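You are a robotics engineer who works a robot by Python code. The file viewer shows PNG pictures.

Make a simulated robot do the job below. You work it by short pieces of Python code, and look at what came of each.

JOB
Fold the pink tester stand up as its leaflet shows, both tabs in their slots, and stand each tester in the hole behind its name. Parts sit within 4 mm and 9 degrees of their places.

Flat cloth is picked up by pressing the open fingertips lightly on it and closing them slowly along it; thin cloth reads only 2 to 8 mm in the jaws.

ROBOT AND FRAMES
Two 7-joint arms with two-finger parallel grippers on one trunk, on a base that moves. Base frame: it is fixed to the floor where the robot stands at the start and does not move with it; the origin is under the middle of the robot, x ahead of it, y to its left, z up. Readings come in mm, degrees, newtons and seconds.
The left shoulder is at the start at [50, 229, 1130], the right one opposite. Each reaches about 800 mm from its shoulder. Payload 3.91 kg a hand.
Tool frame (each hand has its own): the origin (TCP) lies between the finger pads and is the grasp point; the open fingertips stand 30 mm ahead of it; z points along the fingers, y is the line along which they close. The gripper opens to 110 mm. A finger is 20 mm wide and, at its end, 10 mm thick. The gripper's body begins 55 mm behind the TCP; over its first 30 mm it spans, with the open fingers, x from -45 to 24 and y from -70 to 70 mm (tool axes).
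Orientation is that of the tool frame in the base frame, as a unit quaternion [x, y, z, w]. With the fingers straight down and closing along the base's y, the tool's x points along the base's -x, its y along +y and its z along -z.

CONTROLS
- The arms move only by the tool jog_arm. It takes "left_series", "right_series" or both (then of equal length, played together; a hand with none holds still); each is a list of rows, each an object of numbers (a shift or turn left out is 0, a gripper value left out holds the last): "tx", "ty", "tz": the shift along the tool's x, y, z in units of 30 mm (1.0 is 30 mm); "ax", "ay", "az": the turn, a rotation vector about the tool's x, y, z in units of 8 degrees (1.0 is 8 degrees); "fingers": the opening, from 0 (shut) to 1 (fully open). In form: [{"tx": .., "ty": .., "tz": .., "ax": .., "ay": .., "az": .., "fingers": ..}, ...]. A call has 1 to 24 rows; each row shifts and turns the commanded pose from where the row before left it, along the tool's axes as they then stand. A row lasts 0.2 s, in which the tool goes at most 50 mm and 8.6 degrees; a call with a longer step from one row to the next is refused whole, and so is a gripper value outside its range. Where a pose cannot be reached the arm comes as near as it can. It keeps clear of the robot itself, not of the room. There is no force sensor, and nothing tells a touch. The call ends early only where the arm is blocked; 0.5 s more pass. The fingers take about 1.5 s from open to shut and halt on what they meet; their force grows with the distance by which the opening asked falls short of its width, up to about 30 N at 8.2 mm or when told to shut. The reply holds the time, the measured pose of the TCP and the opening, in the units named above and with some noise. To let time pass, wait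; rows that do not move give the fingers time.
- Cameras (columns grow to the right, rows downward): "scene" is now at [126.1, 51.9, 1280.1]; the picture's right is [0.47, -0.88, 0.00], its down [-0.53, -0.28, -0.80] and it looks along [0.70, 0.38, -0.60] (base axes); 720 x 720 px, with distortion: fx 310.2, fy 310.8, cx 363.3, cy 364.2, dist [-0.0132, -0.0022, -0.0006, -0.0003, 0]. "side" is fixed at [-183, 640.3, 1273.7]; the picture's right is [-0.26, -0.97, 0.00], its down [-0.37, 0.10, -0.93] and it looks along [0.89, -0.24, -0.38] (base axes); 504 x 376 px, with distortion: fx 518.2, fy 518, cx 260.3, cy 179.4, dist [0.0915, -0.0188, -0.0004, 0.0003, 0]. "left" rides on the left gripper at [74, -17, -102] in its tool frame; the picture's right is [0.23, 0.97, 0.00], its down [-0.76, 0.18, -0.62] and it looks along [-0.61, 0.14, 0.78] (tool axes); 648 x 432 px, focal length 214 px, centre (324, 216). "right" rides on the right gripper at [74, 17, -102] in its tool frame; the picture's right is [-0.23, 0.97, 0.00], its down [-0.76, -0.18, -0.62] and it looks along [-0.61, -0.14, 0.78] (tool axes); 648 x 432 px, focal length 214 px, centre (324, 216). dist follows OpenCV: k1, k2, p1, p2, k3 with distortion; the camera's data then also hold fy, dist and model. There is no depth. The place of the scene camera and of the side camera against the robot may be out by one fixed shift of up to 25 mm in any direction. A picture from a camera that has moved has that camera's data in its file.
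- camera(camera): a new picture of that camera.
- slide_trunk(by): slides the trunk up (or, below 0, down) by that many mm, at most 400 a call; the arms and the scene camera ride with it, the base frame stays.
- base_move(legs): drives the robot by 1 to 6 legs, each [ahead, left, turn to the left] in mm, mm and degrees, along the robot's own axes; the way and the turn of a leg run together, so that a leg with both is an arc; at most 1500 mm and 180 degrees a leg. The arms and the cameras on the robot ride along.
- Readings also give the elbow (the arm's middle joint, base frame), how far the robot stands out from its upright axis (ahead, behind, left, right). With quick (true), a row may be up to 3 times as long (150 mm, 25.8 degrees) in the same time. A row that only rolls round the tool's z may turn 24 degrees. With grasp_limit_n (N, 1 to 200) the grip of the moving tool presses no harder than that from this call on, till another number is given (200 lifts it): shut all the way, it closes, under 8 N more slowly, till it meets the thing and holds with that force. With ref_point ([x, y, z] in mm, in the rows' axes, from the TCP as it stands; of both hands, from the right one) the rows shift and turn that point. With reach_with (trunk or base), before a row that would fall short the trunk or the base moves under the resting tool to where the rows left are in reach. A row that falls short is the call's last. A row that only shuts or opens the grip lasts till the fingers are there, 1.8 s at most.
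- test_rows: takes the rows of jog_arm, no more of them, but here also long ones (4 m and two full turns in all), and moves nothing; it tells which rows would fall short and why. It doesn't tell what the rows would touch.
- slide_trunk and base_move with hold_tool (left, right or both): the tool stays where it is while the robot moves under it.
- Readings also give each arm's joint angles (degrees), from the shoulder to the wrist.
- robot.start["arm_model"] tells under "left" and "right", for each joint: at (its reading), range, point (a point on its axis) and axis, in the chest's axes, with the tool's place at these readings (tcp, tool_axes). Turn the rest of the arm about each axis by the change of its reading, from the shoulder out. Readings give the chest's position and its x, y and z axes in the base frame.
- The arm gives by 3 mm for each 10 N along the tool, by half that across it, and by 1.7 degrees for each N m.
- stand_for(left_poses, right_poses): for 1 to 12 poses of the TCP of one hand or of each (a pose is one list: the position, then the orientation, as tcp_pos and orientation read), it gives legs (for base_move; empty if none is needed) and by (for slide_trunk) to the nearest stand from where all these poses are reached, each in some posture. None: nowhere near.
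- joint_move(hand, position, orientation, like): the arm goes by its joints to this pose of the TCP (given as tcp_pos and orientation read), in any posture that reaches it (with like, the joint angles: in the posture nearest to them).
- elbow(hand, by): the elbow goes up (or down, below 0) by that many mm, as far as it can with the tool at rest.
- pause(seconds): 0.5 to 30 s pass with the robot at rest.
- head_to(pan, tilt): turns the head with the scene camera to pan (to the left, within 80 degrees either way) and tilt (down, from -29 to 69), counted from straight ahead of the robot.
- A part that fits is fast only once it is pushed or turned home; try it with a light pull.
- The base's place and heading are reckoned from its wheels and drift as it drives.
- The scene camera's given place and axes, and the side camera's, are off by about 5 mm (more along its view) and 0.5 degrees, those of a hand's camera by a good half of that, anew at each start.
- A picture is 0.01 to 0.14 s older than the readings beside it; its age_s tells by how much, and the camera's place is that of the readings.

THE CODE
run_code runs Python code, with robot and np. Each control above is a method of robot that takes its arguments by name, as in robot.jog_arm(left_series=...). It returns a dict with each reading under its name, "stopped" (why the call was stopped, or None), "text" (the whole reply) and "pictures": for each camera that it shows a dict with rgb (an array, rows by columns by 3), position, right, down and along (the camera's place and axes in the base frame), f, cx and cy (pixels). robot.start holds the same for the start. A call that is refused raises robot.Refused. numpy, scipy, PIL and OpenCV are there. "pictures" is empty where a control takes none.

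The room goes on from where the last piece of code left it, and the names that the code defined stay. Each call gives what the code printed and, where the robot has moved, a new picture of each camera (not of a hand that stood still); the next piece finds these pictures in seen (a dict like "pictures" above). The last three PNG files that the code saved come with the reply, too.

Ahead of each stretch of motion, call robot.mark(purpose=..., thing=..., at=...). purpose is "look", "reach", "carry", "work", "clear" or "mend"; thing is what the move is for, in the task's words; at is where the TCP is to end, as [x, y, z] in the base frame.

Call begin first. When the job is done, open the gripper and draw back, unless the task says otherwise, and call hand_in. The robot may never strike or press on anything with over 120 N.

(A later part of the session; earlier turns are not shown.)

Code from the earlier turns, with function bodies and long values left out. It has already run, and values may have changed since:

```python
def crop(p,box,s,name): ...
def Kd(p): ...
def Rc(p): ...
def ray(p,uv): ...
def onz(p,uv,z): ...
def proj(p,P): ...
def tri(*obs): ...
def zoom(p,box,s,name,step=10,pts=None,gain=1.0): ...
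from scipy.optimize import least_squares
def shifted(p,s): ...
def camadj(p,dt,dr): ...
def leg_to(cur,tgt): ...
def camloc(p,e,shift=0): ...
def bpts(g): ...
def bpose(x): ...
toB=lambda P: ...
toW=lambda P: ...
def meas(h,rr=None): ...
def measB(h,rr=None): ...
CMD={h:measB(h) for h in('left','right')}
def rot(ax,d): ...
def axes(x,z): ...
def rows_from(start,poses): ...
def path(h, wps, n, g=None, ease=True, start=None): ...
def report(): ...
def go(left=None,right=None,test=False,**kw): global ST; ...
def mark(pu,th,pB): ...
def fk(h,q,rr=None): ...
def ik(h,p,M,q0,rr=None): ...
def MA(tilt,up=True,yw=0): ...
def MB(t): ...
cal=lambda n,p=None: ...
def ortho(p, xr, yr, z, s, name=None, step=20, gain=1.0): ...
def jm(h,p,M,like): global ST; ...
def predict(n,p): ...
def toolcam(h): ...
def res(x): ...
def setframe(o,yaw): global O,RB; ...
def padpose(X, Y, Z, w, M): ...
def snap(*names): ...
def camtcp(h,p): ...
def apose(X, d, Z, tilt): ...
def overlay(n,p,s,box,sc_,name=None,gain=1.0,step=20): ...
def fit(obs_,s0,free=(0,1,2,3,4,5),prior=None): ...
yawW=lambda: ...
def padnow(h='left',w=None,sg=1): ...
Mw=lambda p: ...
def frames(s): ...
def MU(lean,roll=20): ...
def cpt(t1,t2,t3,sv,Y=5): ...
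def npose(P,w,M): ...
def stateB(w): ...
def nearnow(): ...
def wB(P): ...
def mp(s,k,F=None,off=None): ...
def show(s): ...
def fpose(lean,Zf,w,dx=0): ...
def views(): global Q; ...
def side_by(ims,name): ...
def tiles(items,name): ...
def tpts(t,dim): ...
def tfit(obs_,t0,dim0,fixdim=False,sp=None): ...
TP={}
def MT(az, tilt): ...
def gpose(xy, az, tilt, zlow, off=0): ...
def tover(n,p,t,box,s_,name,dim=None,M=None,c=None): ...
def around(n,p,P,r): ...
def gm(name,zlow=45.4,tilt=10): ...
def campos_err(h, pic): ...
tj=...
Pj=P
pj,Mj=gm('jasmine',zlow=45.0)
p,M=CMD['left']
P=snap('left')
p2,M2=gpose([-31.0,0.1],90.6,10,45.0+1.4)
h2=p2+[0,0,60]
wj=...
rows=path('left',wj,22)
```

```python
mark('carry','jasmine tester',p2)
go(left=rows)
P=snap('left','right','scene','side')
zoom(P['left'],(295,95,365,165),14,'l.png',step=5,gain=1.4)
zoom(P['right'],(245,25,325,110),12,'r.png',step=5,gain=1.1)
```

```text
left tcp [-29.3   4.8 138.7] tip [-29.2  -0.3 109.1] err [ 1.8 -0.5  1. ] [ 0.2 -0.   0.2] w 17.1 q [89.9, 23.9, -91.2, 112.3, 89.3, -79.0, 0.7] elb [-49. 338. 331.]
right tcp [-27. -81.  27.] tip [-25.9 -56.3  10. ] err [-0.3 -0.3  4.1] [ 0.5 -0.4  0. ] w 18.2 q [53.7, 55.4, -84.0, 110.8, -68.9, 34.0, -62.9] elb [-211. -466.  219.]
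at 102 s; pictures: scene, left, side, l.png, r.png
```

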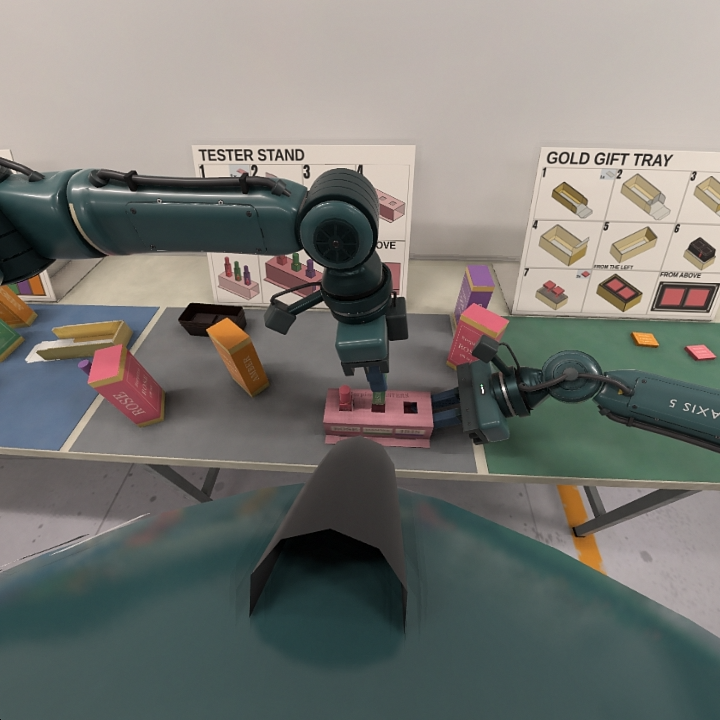

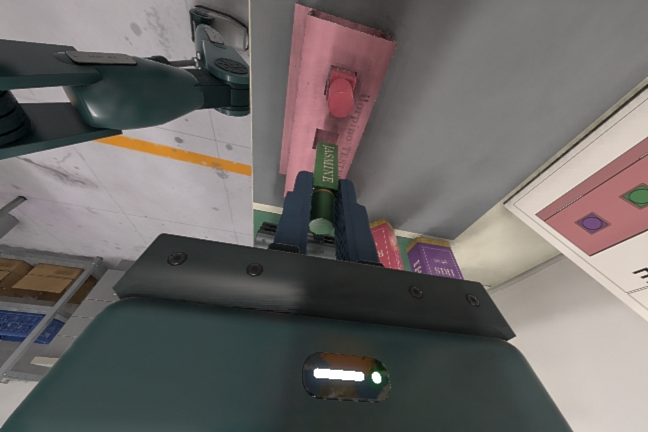

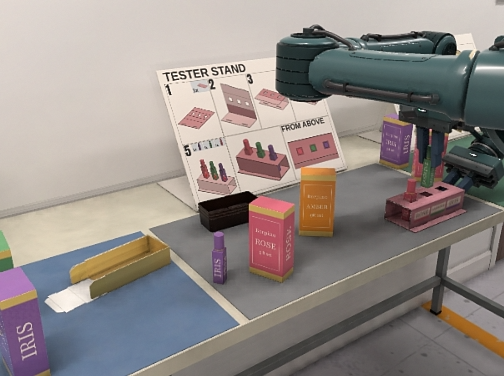

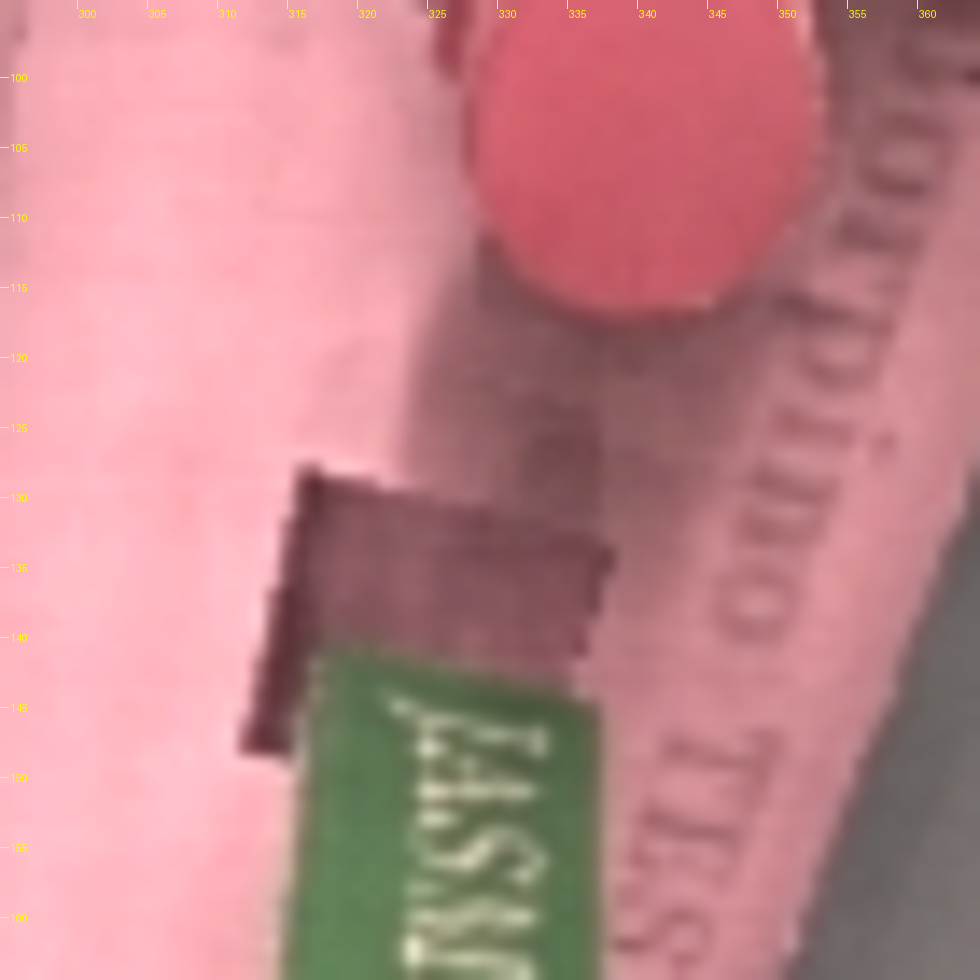

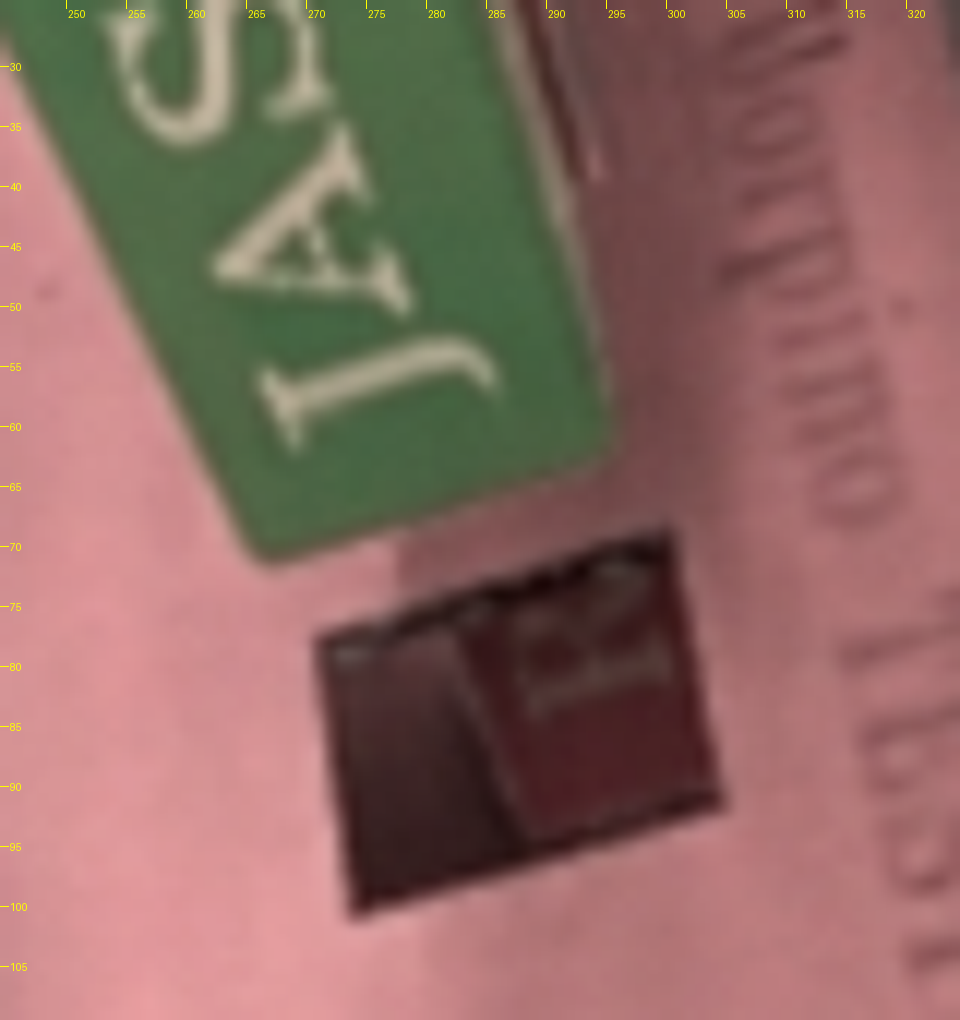

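```python
def rel(obs,hc,t0,side=17.2,zprior=None):
    # obs: [(name,pic,{holekey:uv},{testerkey:uv})]; keys fl,fr,nl,nr (f front, n back)
    sg={'fl':(-1,1),'fr':(-1,-1),'nl':(1,1),'nr':(1,-1)}
    def f(x):
        r=[]
        for i,(n,p,H,T) in enumerate(obs):
            q=cal(n,p);e=x[5+3*i:8+3*i]
            for k,uv in H.items(): r+=list((proj(q,toW(np.r_[hc,43.]+rot('z',x[4])@np.r_[10.15*np.array(sg[k]),0]+e))[0]-uv)/0.4)
            for k,uv in T.items(): r+=list((proj(q,toW(x[:3]+rot('z',x[3])@np.r_[side/2*np.array(sg[k]),0]+e))[0]-uv)/0.4)
            r+=list(e/[2,2,1])
        r+=[(x[3]-0.6)/2,(x[4]-0.4)/1]
        if zprior:r+=[(x[2]-zprior[0])/zprior[1]]
        return np.array(r)
    so=least_squares(f,np.r_[t0,0.6,0.4,np.zeros(3*len(obs))]);x=so.x
    sd=np.sqrt(np.diag(np.linalg.inv(so.jac.T@so.jac)))
    print('offset',(x[:2]-hc).round(2),'z',x[2].round(1),'yaws',x[3:5].round(1),'sd',sd[:4].round(2),'cam',x[5:].round(1),'cost',round(so.cost,1));return x
oL=('left',P['left'],{'fl':(316,127.5),'nl':(338.5,133.3),'fr':(311.7,148.3)},{'fl':(317.2,140.3),'nl':(337.5,145)})
oR=('right',P['right'],{'fl':(270.5,77.3),'nl':(300.5,68),'nr':(305,92),'fr':(273.7,101.3)},{'fr':(265.8,72.3),'nr':(296.3,62.3)})
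hc=np.array([-31.2,0.1])
rel([oL,oR],hc,[-31,0,61.4]);rel([oL],hc,[-31,0,61.4],zprior=(61.4,0.7));rel([oR],hc,[-31,0,61.4],zprior=(61.4,0.7));
```

```text
offset [ 1.38 -0.15] z 60.6 yaws [1.4 0.1] sd [0.18 0.25 0.23 0.76] cam [ 0.7  1.1  0.1 -0.4 -0.2 -0.8] cost 2.2
offset [0.93 0.28] z 61.4 yaws [0.5 0.2] sd [0.38 0.5  0.69 1.29] cam [0.8 1.2 0.2] cost 0.7
offset [ 1.73 -1.15] z 61.3 yaws [0.8 0.2] sd [0.3  0.92 0.64 1.14] cam [-0.4 -0.  -0.9] cost 0.8
at 102 s; pictures: none, as the robot has not moved
```

```python
p2=p2+[-1.3,0.1,0]
mark('carry','jasmine tester',p2)
go(left=path('left',[(p2+[0,0,45.5],M2)],3))
P=snap('left','right')
zoom(P['left'],(295,115,365,185),14,'l.png',step=5,gain=1.4)
zoom(P['right'],(245,45,325,115),13,'r.png',step=5,gain=1.3)
```

```text
left tcp [-32.8   4.8 123.8] tip [-32.7  -0.2  94.2] err [-0.4 -0.6  0.6] [0.3 0.  0.1] w 17.1 q [88.4, 23.9, -92.4, 112.5, 87.3, -77.9, 0.9] elb [-51. 338. 323.]
right tcp [-27. -81.  27.] tip [-25.9 -56.3  10. ] err [-0.3 -0.3  4.1] [ 0.5 -0.4  0. ] w 18.2 q [53.7, 55.4, -84.1, 110.7, -69.0, 34.0, -62.9] elb [-211. -466.  219.]
at 103 s; pictures: scene, left, side, l.png, r.png
```

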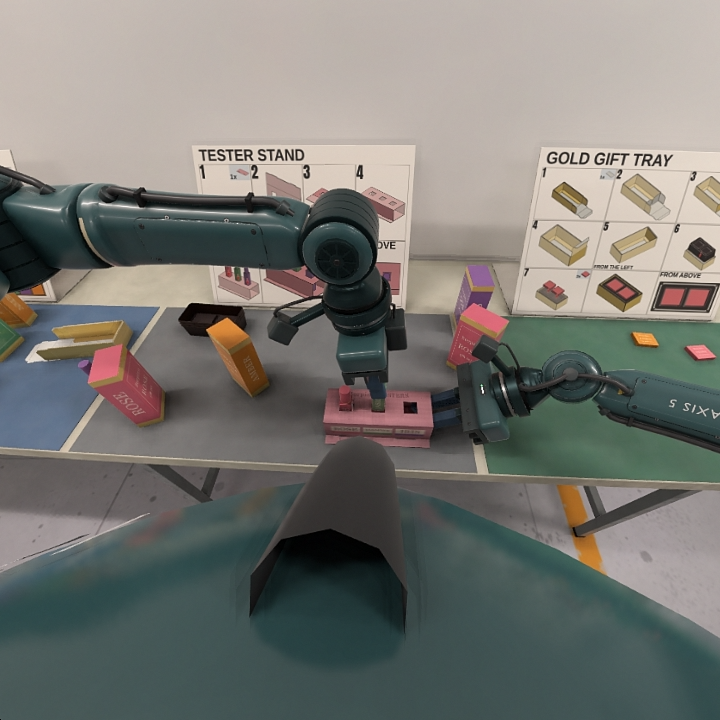

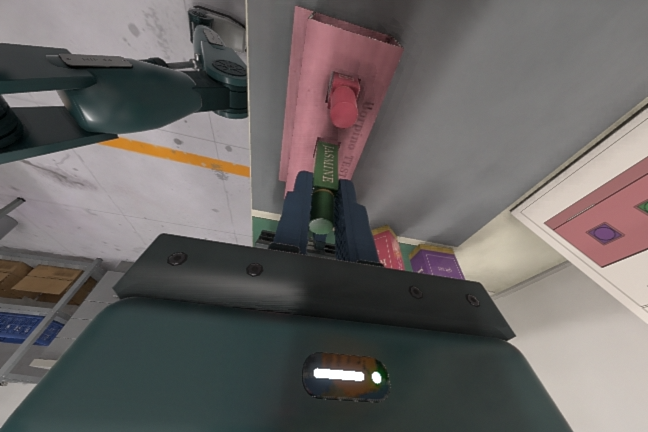

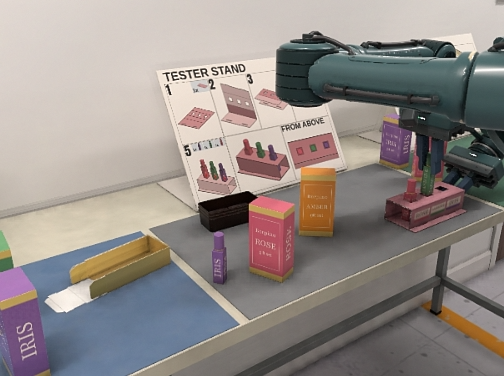

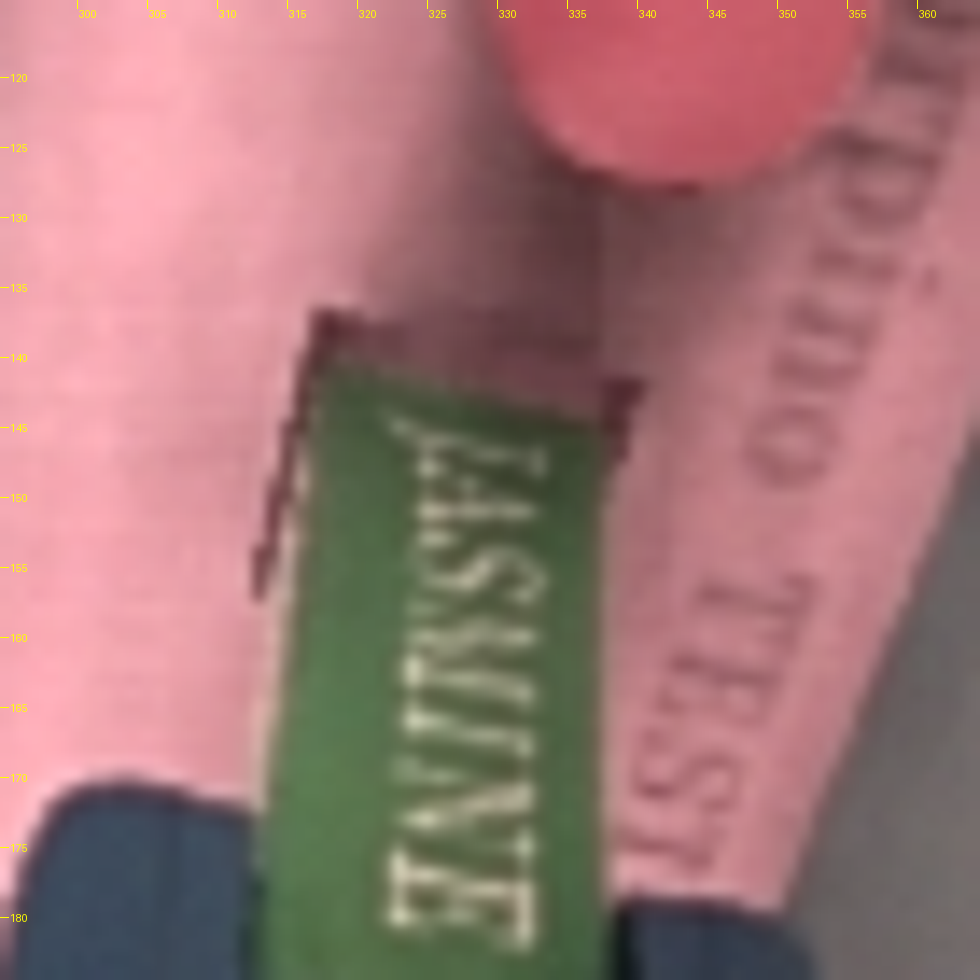

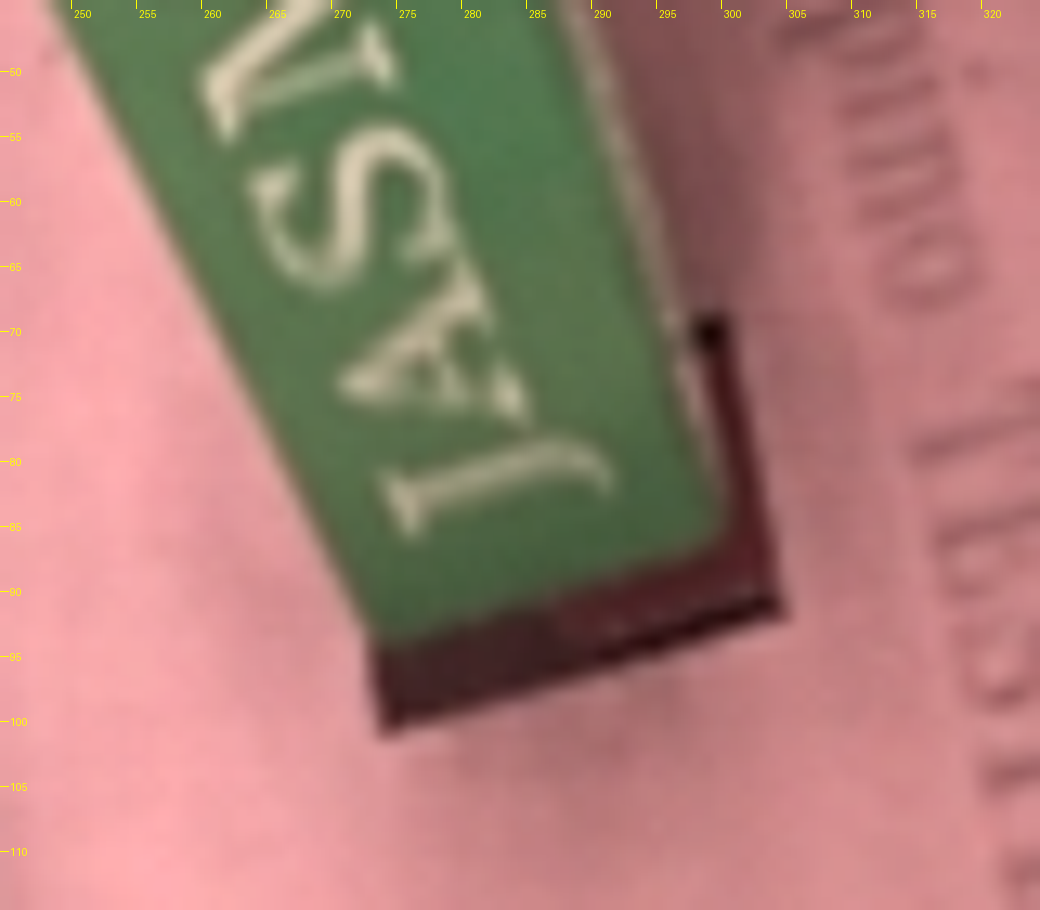

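```python
oL=('left',P['left'],{'fl':(317,136.3),'nl':(340.7,141.7),'fr':(312.3,157.3)},{'fl':(317.2,140.3),'nl':(337.5,145)})
oR=('right',P['right'],{'fl':(270.5,77.3),'nl':(300.5,68),'nr':(305,92),'fr':(273.7,101.3)},{'fr':(273,95.3),'nr':(301.3,86)})
x=rel([oL,oR],hc,[-31,0,46]);d=x[:2]-hc
if np.abs(d).max()<1.1:
    p2=np.r_[p2[:2]-0.6*d,p2[2]+45.5-(x[2]-1.4)];print(p2)
    mark('carry','jasmine tester',p2)
    go(left=[(p2+[0,0,z],M2,None) for z in (41,35,26,16,8,3,0)])
    P=snap('left','right','side')
    zoom(P['left'],(260,70,400,240),6,'l.png',step=10,gain=1.3)
    zoom(P['side'],(375,150,485,240),9,'s.png',step=5,gain=1.2)
    zoom(P['right'],(215,20,365,190),6,'r.png',step=10,gain=1.2)
```

```text
offset [-0.36 -0.14] z 46.2 yaws [1.8 0.2] sd [0.18 0.24 0.25 0.78] cam [ 1.4 -0.4  0.5 -0.3 -0.6 -0.4] cost 4.6
[-32.14   5.49  78.34]
left tcp [-31.4   5.4  80. ] tip [-31.3   0.3  50.4] err [ 0.7 -0.1  1.7] [ 0.2 -0.   0.1] w 17.1 q [83.7, 23.7, -95.8, 111.2, 81.5, -74.5, 0.5] elb [-52. 333. 299.]
right tcp [-27. -81.  27.] tip [-25.9 -56.3  10. ] err [-0.3 -0.3  4.1] [ 0.5 -0.4  0. ] w 18.2 q [53.7, 55.4, -84.1, 110.7, -69.0, 34.0, -62.9] elb [-211. -466.  219.]
at 105 s; pictures: scene, left, side, l.png, s.png, r.png
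```

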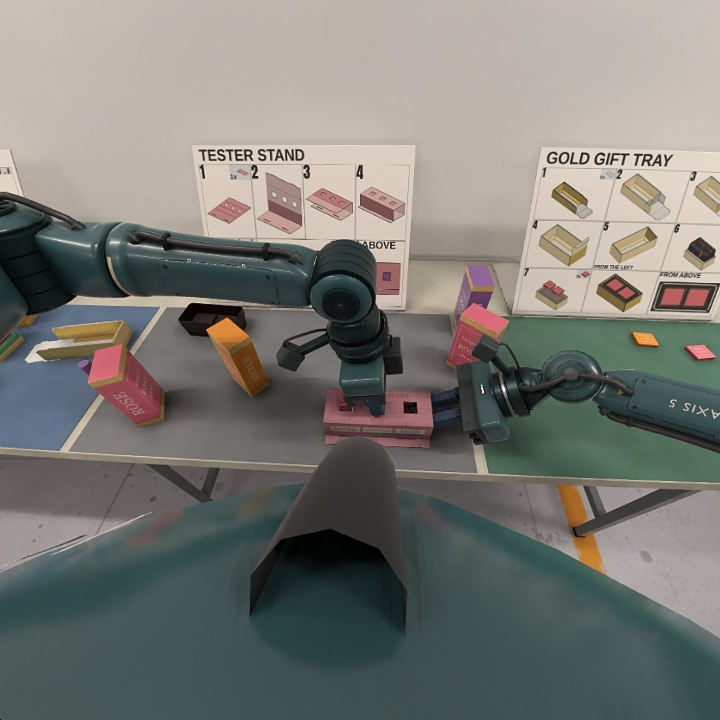

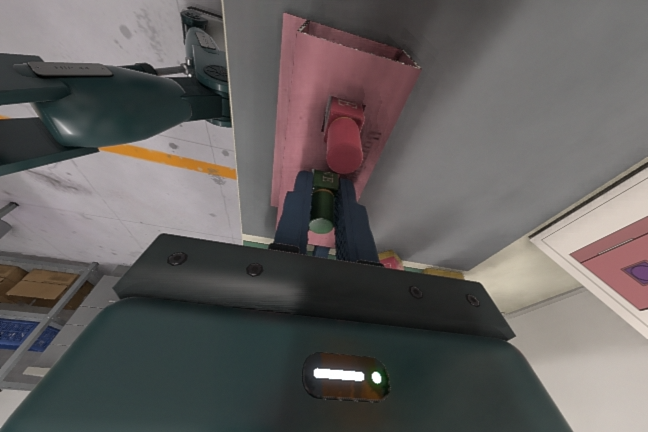

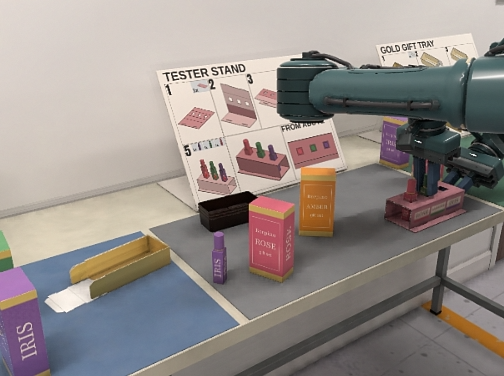

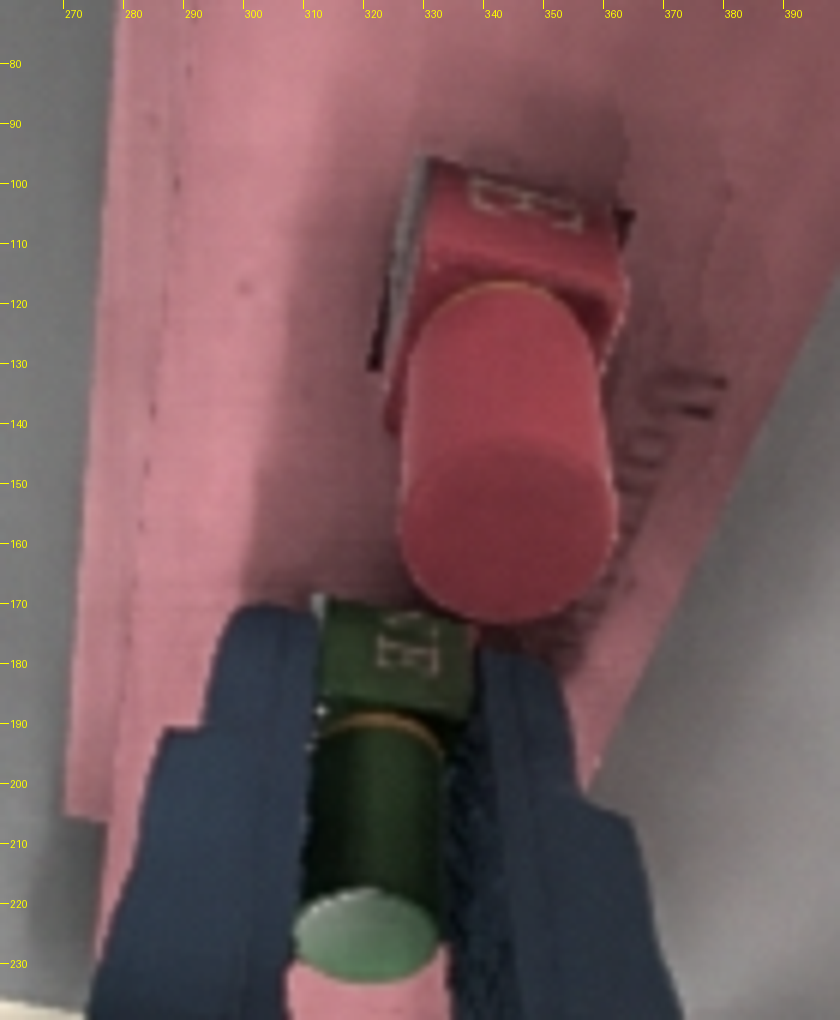

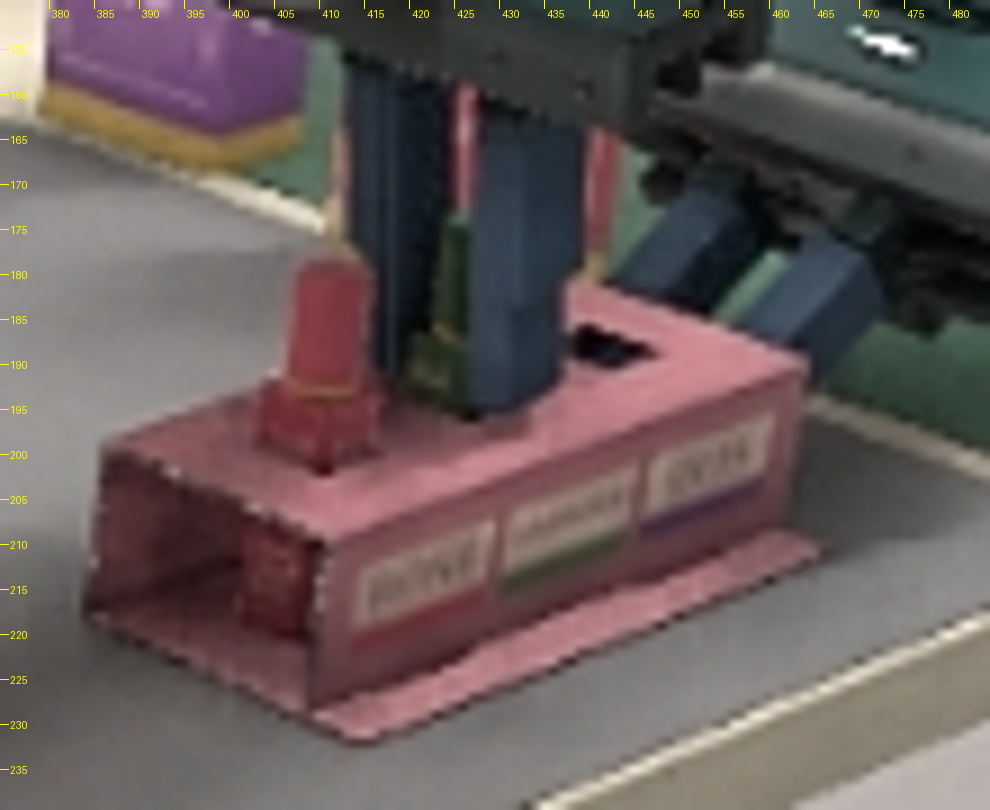

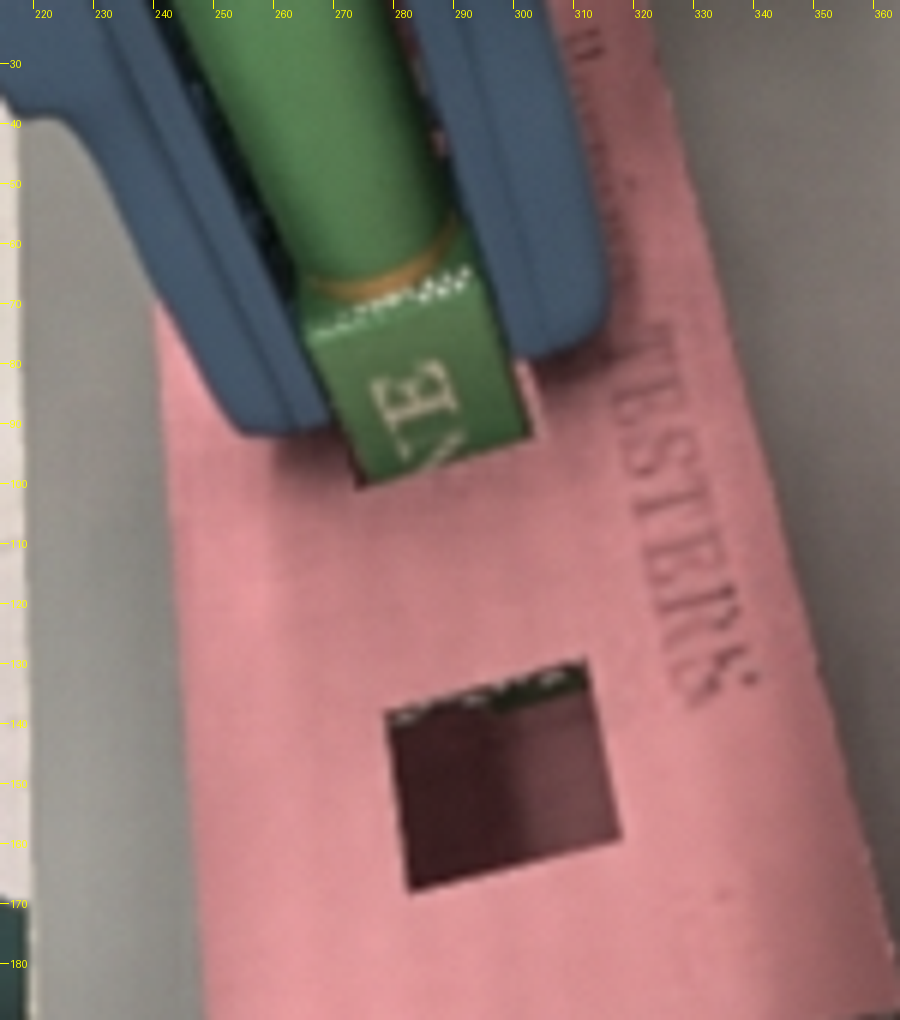

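```python
pr,Mr=CMD['right']
rr=[(pr+np.array(d,float),Mr,g) for d,g in [((0,0,2.6),None),((-0.2,-0.3,4.5),None),((-0.8,-3,6.3),None),((-2,-11,8.3),None),((-3,-25,11),None),((-5,-45,17),None),((-9,-68,31),28),((-15,-90,52),42),((-20,-108,73),54),((-23,-118,86),60)]]
go(right=rr,test=True)
```

```text
every row is in reach
at 105 s; pictures: scene, side
```

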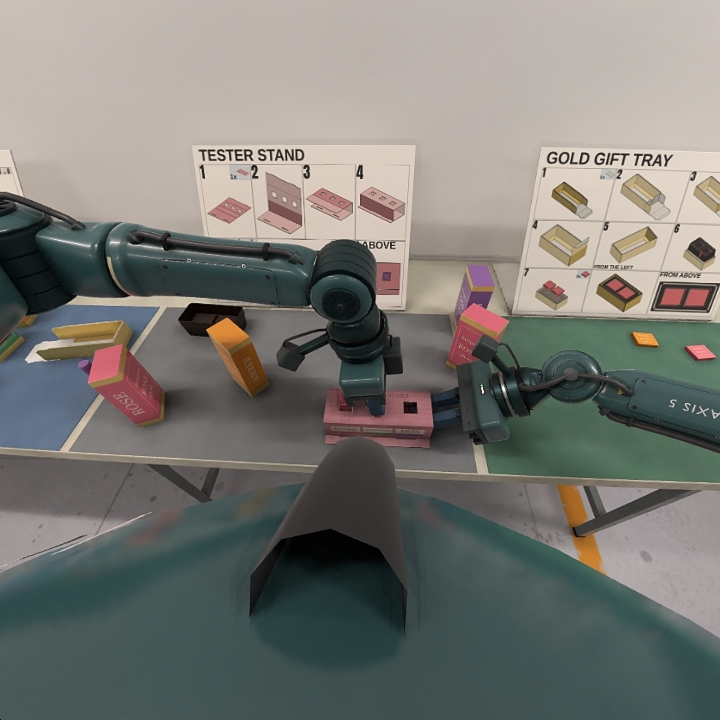

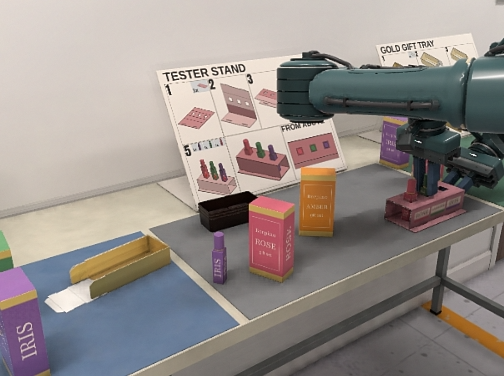

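```python
mark('clear','tester stand',rr[-1][0])
go(right=rr)
P=snap('left','right','side','scene')
zoom(P['side'],(375,150,485,240),9,'s.png',step=5,gain=1.2)
zoom(P['right'],(250,10,390,170),6,'r.png',step=10,gain=1.2)
zoom(P['scene'],(310,370,450,460),8,'c.png',step=10,gain=1.2)
```

```text
left tcp [-31.    5.1  79.9] tip [-30.9   0.   50.3] err [ 1.2 -0.4  1.6] [0.3 0.  0.1] w 17.1 q [83.7, 23.6, -95.8, 111.2, 81.5, -74.5, 0.5] elb [-52. 333. 299.]
right tcp [ -50.3 -198.3  109.1] tip [ -49.3 -173.8   91.8] err [-0.6  0.5  0.2] [-0.2 -0.2  0.4] w 60.1 q [53.9, 78.5, -72.6, 118.1, -50.7, 49.5, -75.8] elb [-297. -524.  289.]
at 107 s; pictures: scene, right, side, s.png, r.png, c.png
```

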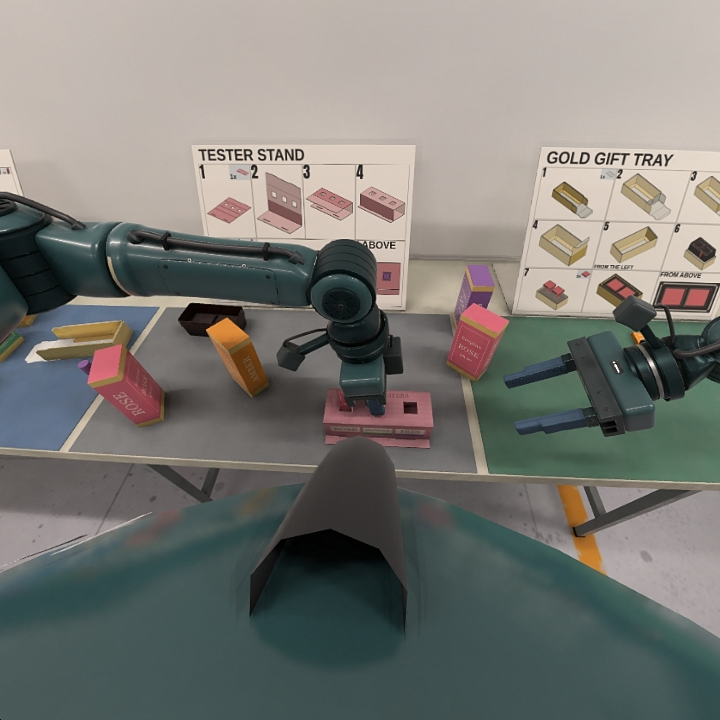

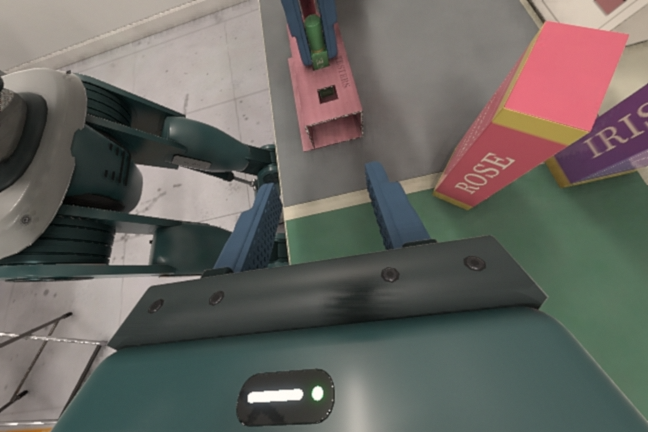

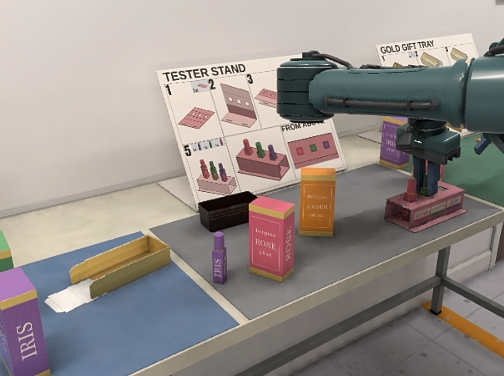

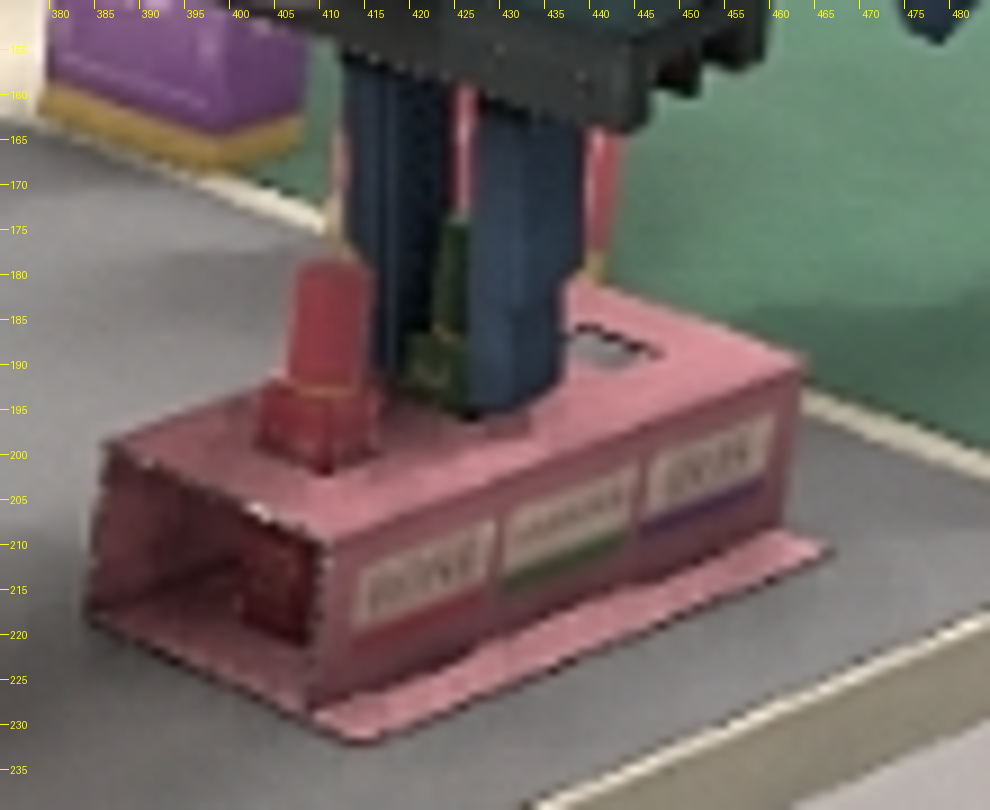

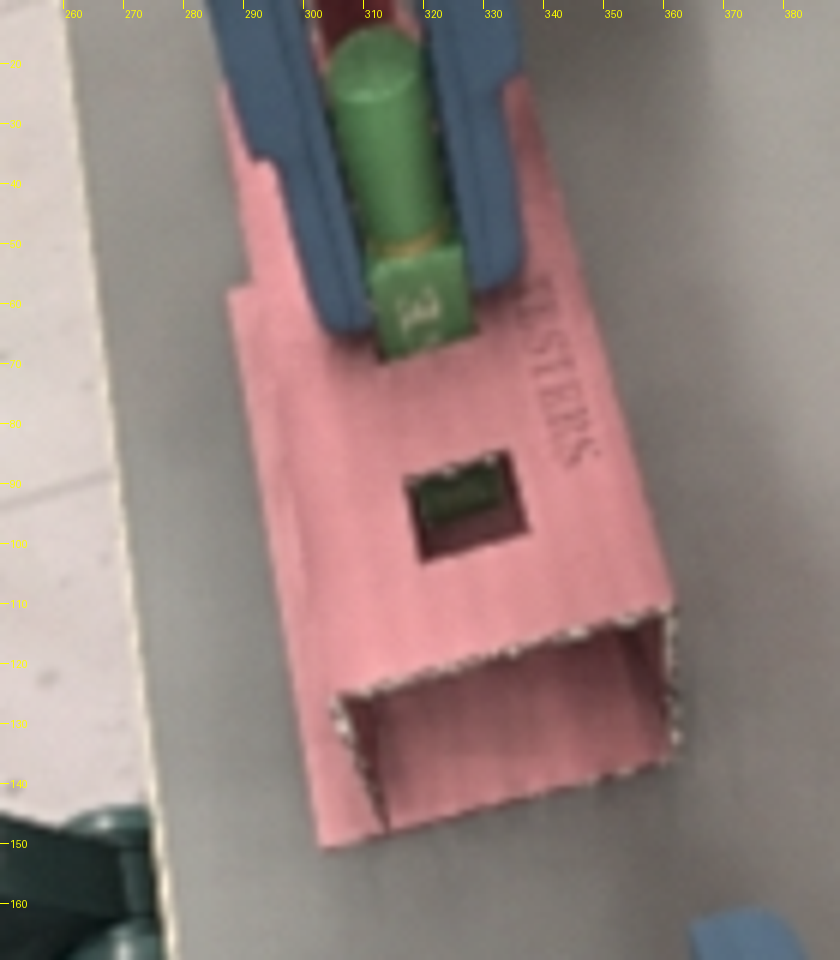

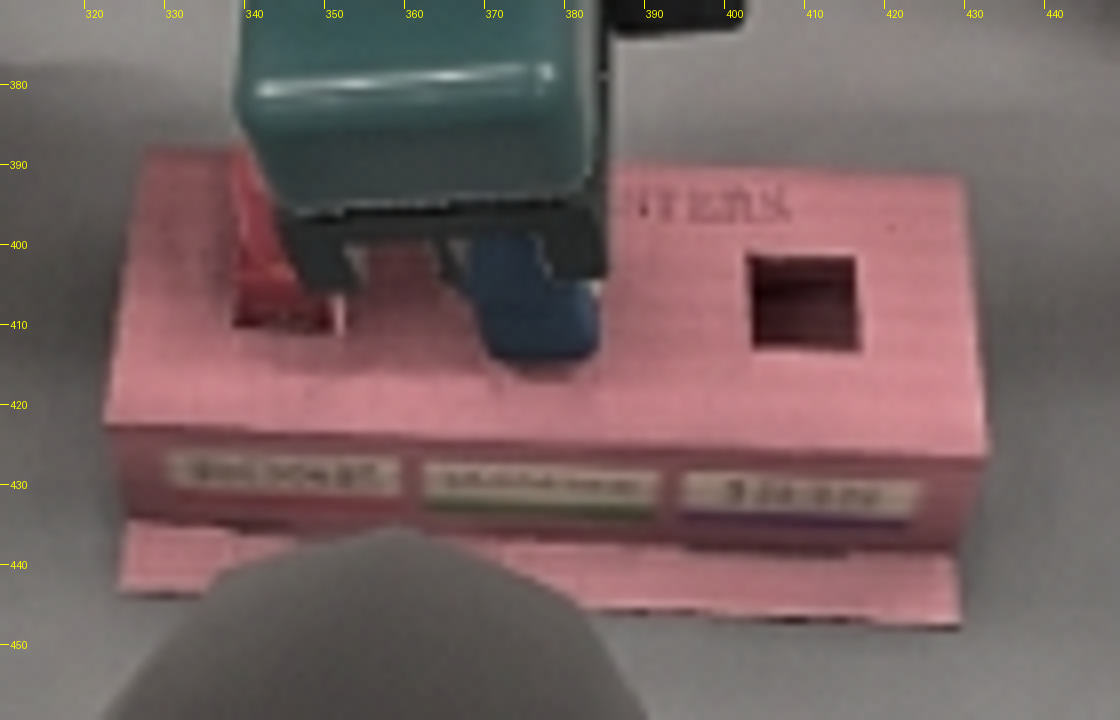

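```python
ti=tfit([('left',Pj['left'],{'b':[(224,173.5),(237.3,176),(239,186)],'s':[(205.7,204.3),(221,206.7),(223.7,216.3)],'c':[(205.5,229)]})],TP['iris'][:3],np.array([17,56.8,82.4]),fixdim=True,sp=[0.2])
TP['iris'][:3]=ti[:3]-[0.3,1.0,0]
pi_,Mi=gm('iris',zlow=45.0);print(pi_)
hi=pi_+[0,0,55]
wi=[([-15,70,172],MT(96,10)),([10,220,192],MT(108,10)),([8,400,188],MT(122,10)),(pi_+[2,-4,85],Mi),(hi,Mi)]
rows=path('left',wi,16,g=38,start=(p2+[0,0,50],M2))
print([r[0].round() for r in rows],max(np.linalg.norm(a[0]-b[0]) for a,b in zip(rows,rows[1:])))
p3,M3=gpose([-31.8,-47.5],90.3,10,45.0+1.6)
go(left=[(p2+[0,0,50],M2,None)]+rows+[(pi_,Mi,None),(pi_+[0,0,135],Mi,None),(np.array([10,220,220.]),MT(108,10),None),(p3+[0,0,110],M3,None),(p3,M3,None)],test=True)
# clearance of the gripper's body over the ROSE gift box at the grasp
for x_ in (-45,24):
    for y_ in (-70,70): print((pi_+Mi@[x_,y_,-55]).round())
```

```text
tester [ -3.  461.5  35.1  17.   56.8  82.4] cost 2.2 [-0.  0.  0.]
[ -6.31 464.79  76.28]
[array([-28.,  21., 142.]), array([-22.,  41., 158.]), array([-16.,  65., 170.]), array([-10.,  94., 178.]), array([ -2., 128., 184.]), array([  5., 165., 189.]), array([  9., 203., 192.]), array([ 10., 242., 192.]), array([ 10., 282., 192.]), array([  9., 321., 191.]), array([  9., 358., 190.]), array([  8., 392., 188.]), array([  5., 426., 183.]), array([ -2., 454., 170.]), array([ -5., 463., 153.]), array([ -6., 465., 131.])] 39.57781222663608
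every row is in reach
[-44. 396. 138.]
[ 71. 477. 138.]
[-83. 452. 126.]
[ 32. 532. 126.]
at 107 s; pictures: scene, side
```

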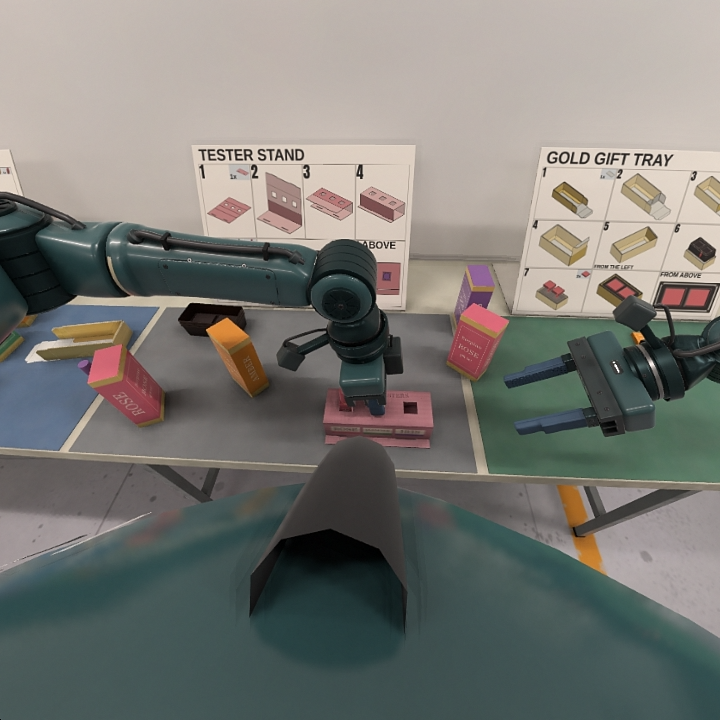

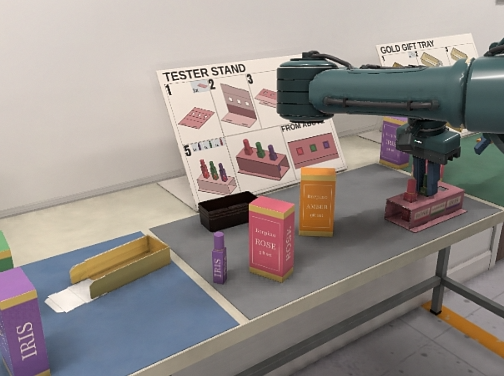

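```python
mark('clear','jasmine tester',p2+[0,0,50])
go(left=[(p2,M2,34)]+path('left',[(p2+[0,0,50],M2)],3))
mark('reach','iris tester',pi_)
rows=path('left',wi,16,g=38)
go(left=rows)
P=snap('left','right','scene','side')
print(campos_err('left',P['left']))
tover('left',P['left'],TP['iris'][:3],around('left',P['left'],[*TP['iris'][:2],40],48),10,'l.png')
zoom(P['side'],(375,150,485,240),9,'s.png',step=5,gain=1.2)
```

```text
left tcp [-32.3   5.7 129.8] tip [-32.3   0.7 100.2] err [-0.2  0.2  1.5] [0.3 0.  0.1] w 34.5 q [89.0, 24.0, -92.5, 112.5, 87.9, -77.8, 0.8] elb [-51. 339. 328.]
right tcp [ -50.8 -199.3  108.8] tip [ -49.8 -174.8   91.6] err [-1.1 -0.6 -0.1] [-0.1 -0.2  0.1] w 60.1 q [53.4, 78.2, -72.7, 117.8, -50.7, 49.3, -76.2] elb [-295. -519.  291.]
left tcp [ -6.3 465.2 130.8] tip [ -3.4 460.8 101.3] err [ 0.1  0.4 -0.5] [-0.2  0.2  0. ] w 38.1 q [84.9, 90.7, -88.0, 103.5, 96.2, -79.4, -41.4] elb [-318.  546.  333.]
right tcp [ -50.6 -199.2  109.1] tip [ -49.6 -174.7   91.8] err [-0.9 -0.4  0.2] [-0.1 -0.2  0. ] w 60.1 q [53.6, 78.3, -72.8, 117.9, -50.7, 49.3, -76.2] elb [-295. -519.  291.]
[0.74 1.26 0.62]
at 112 s; pictures: scene, left, side, l.png, s.png
```

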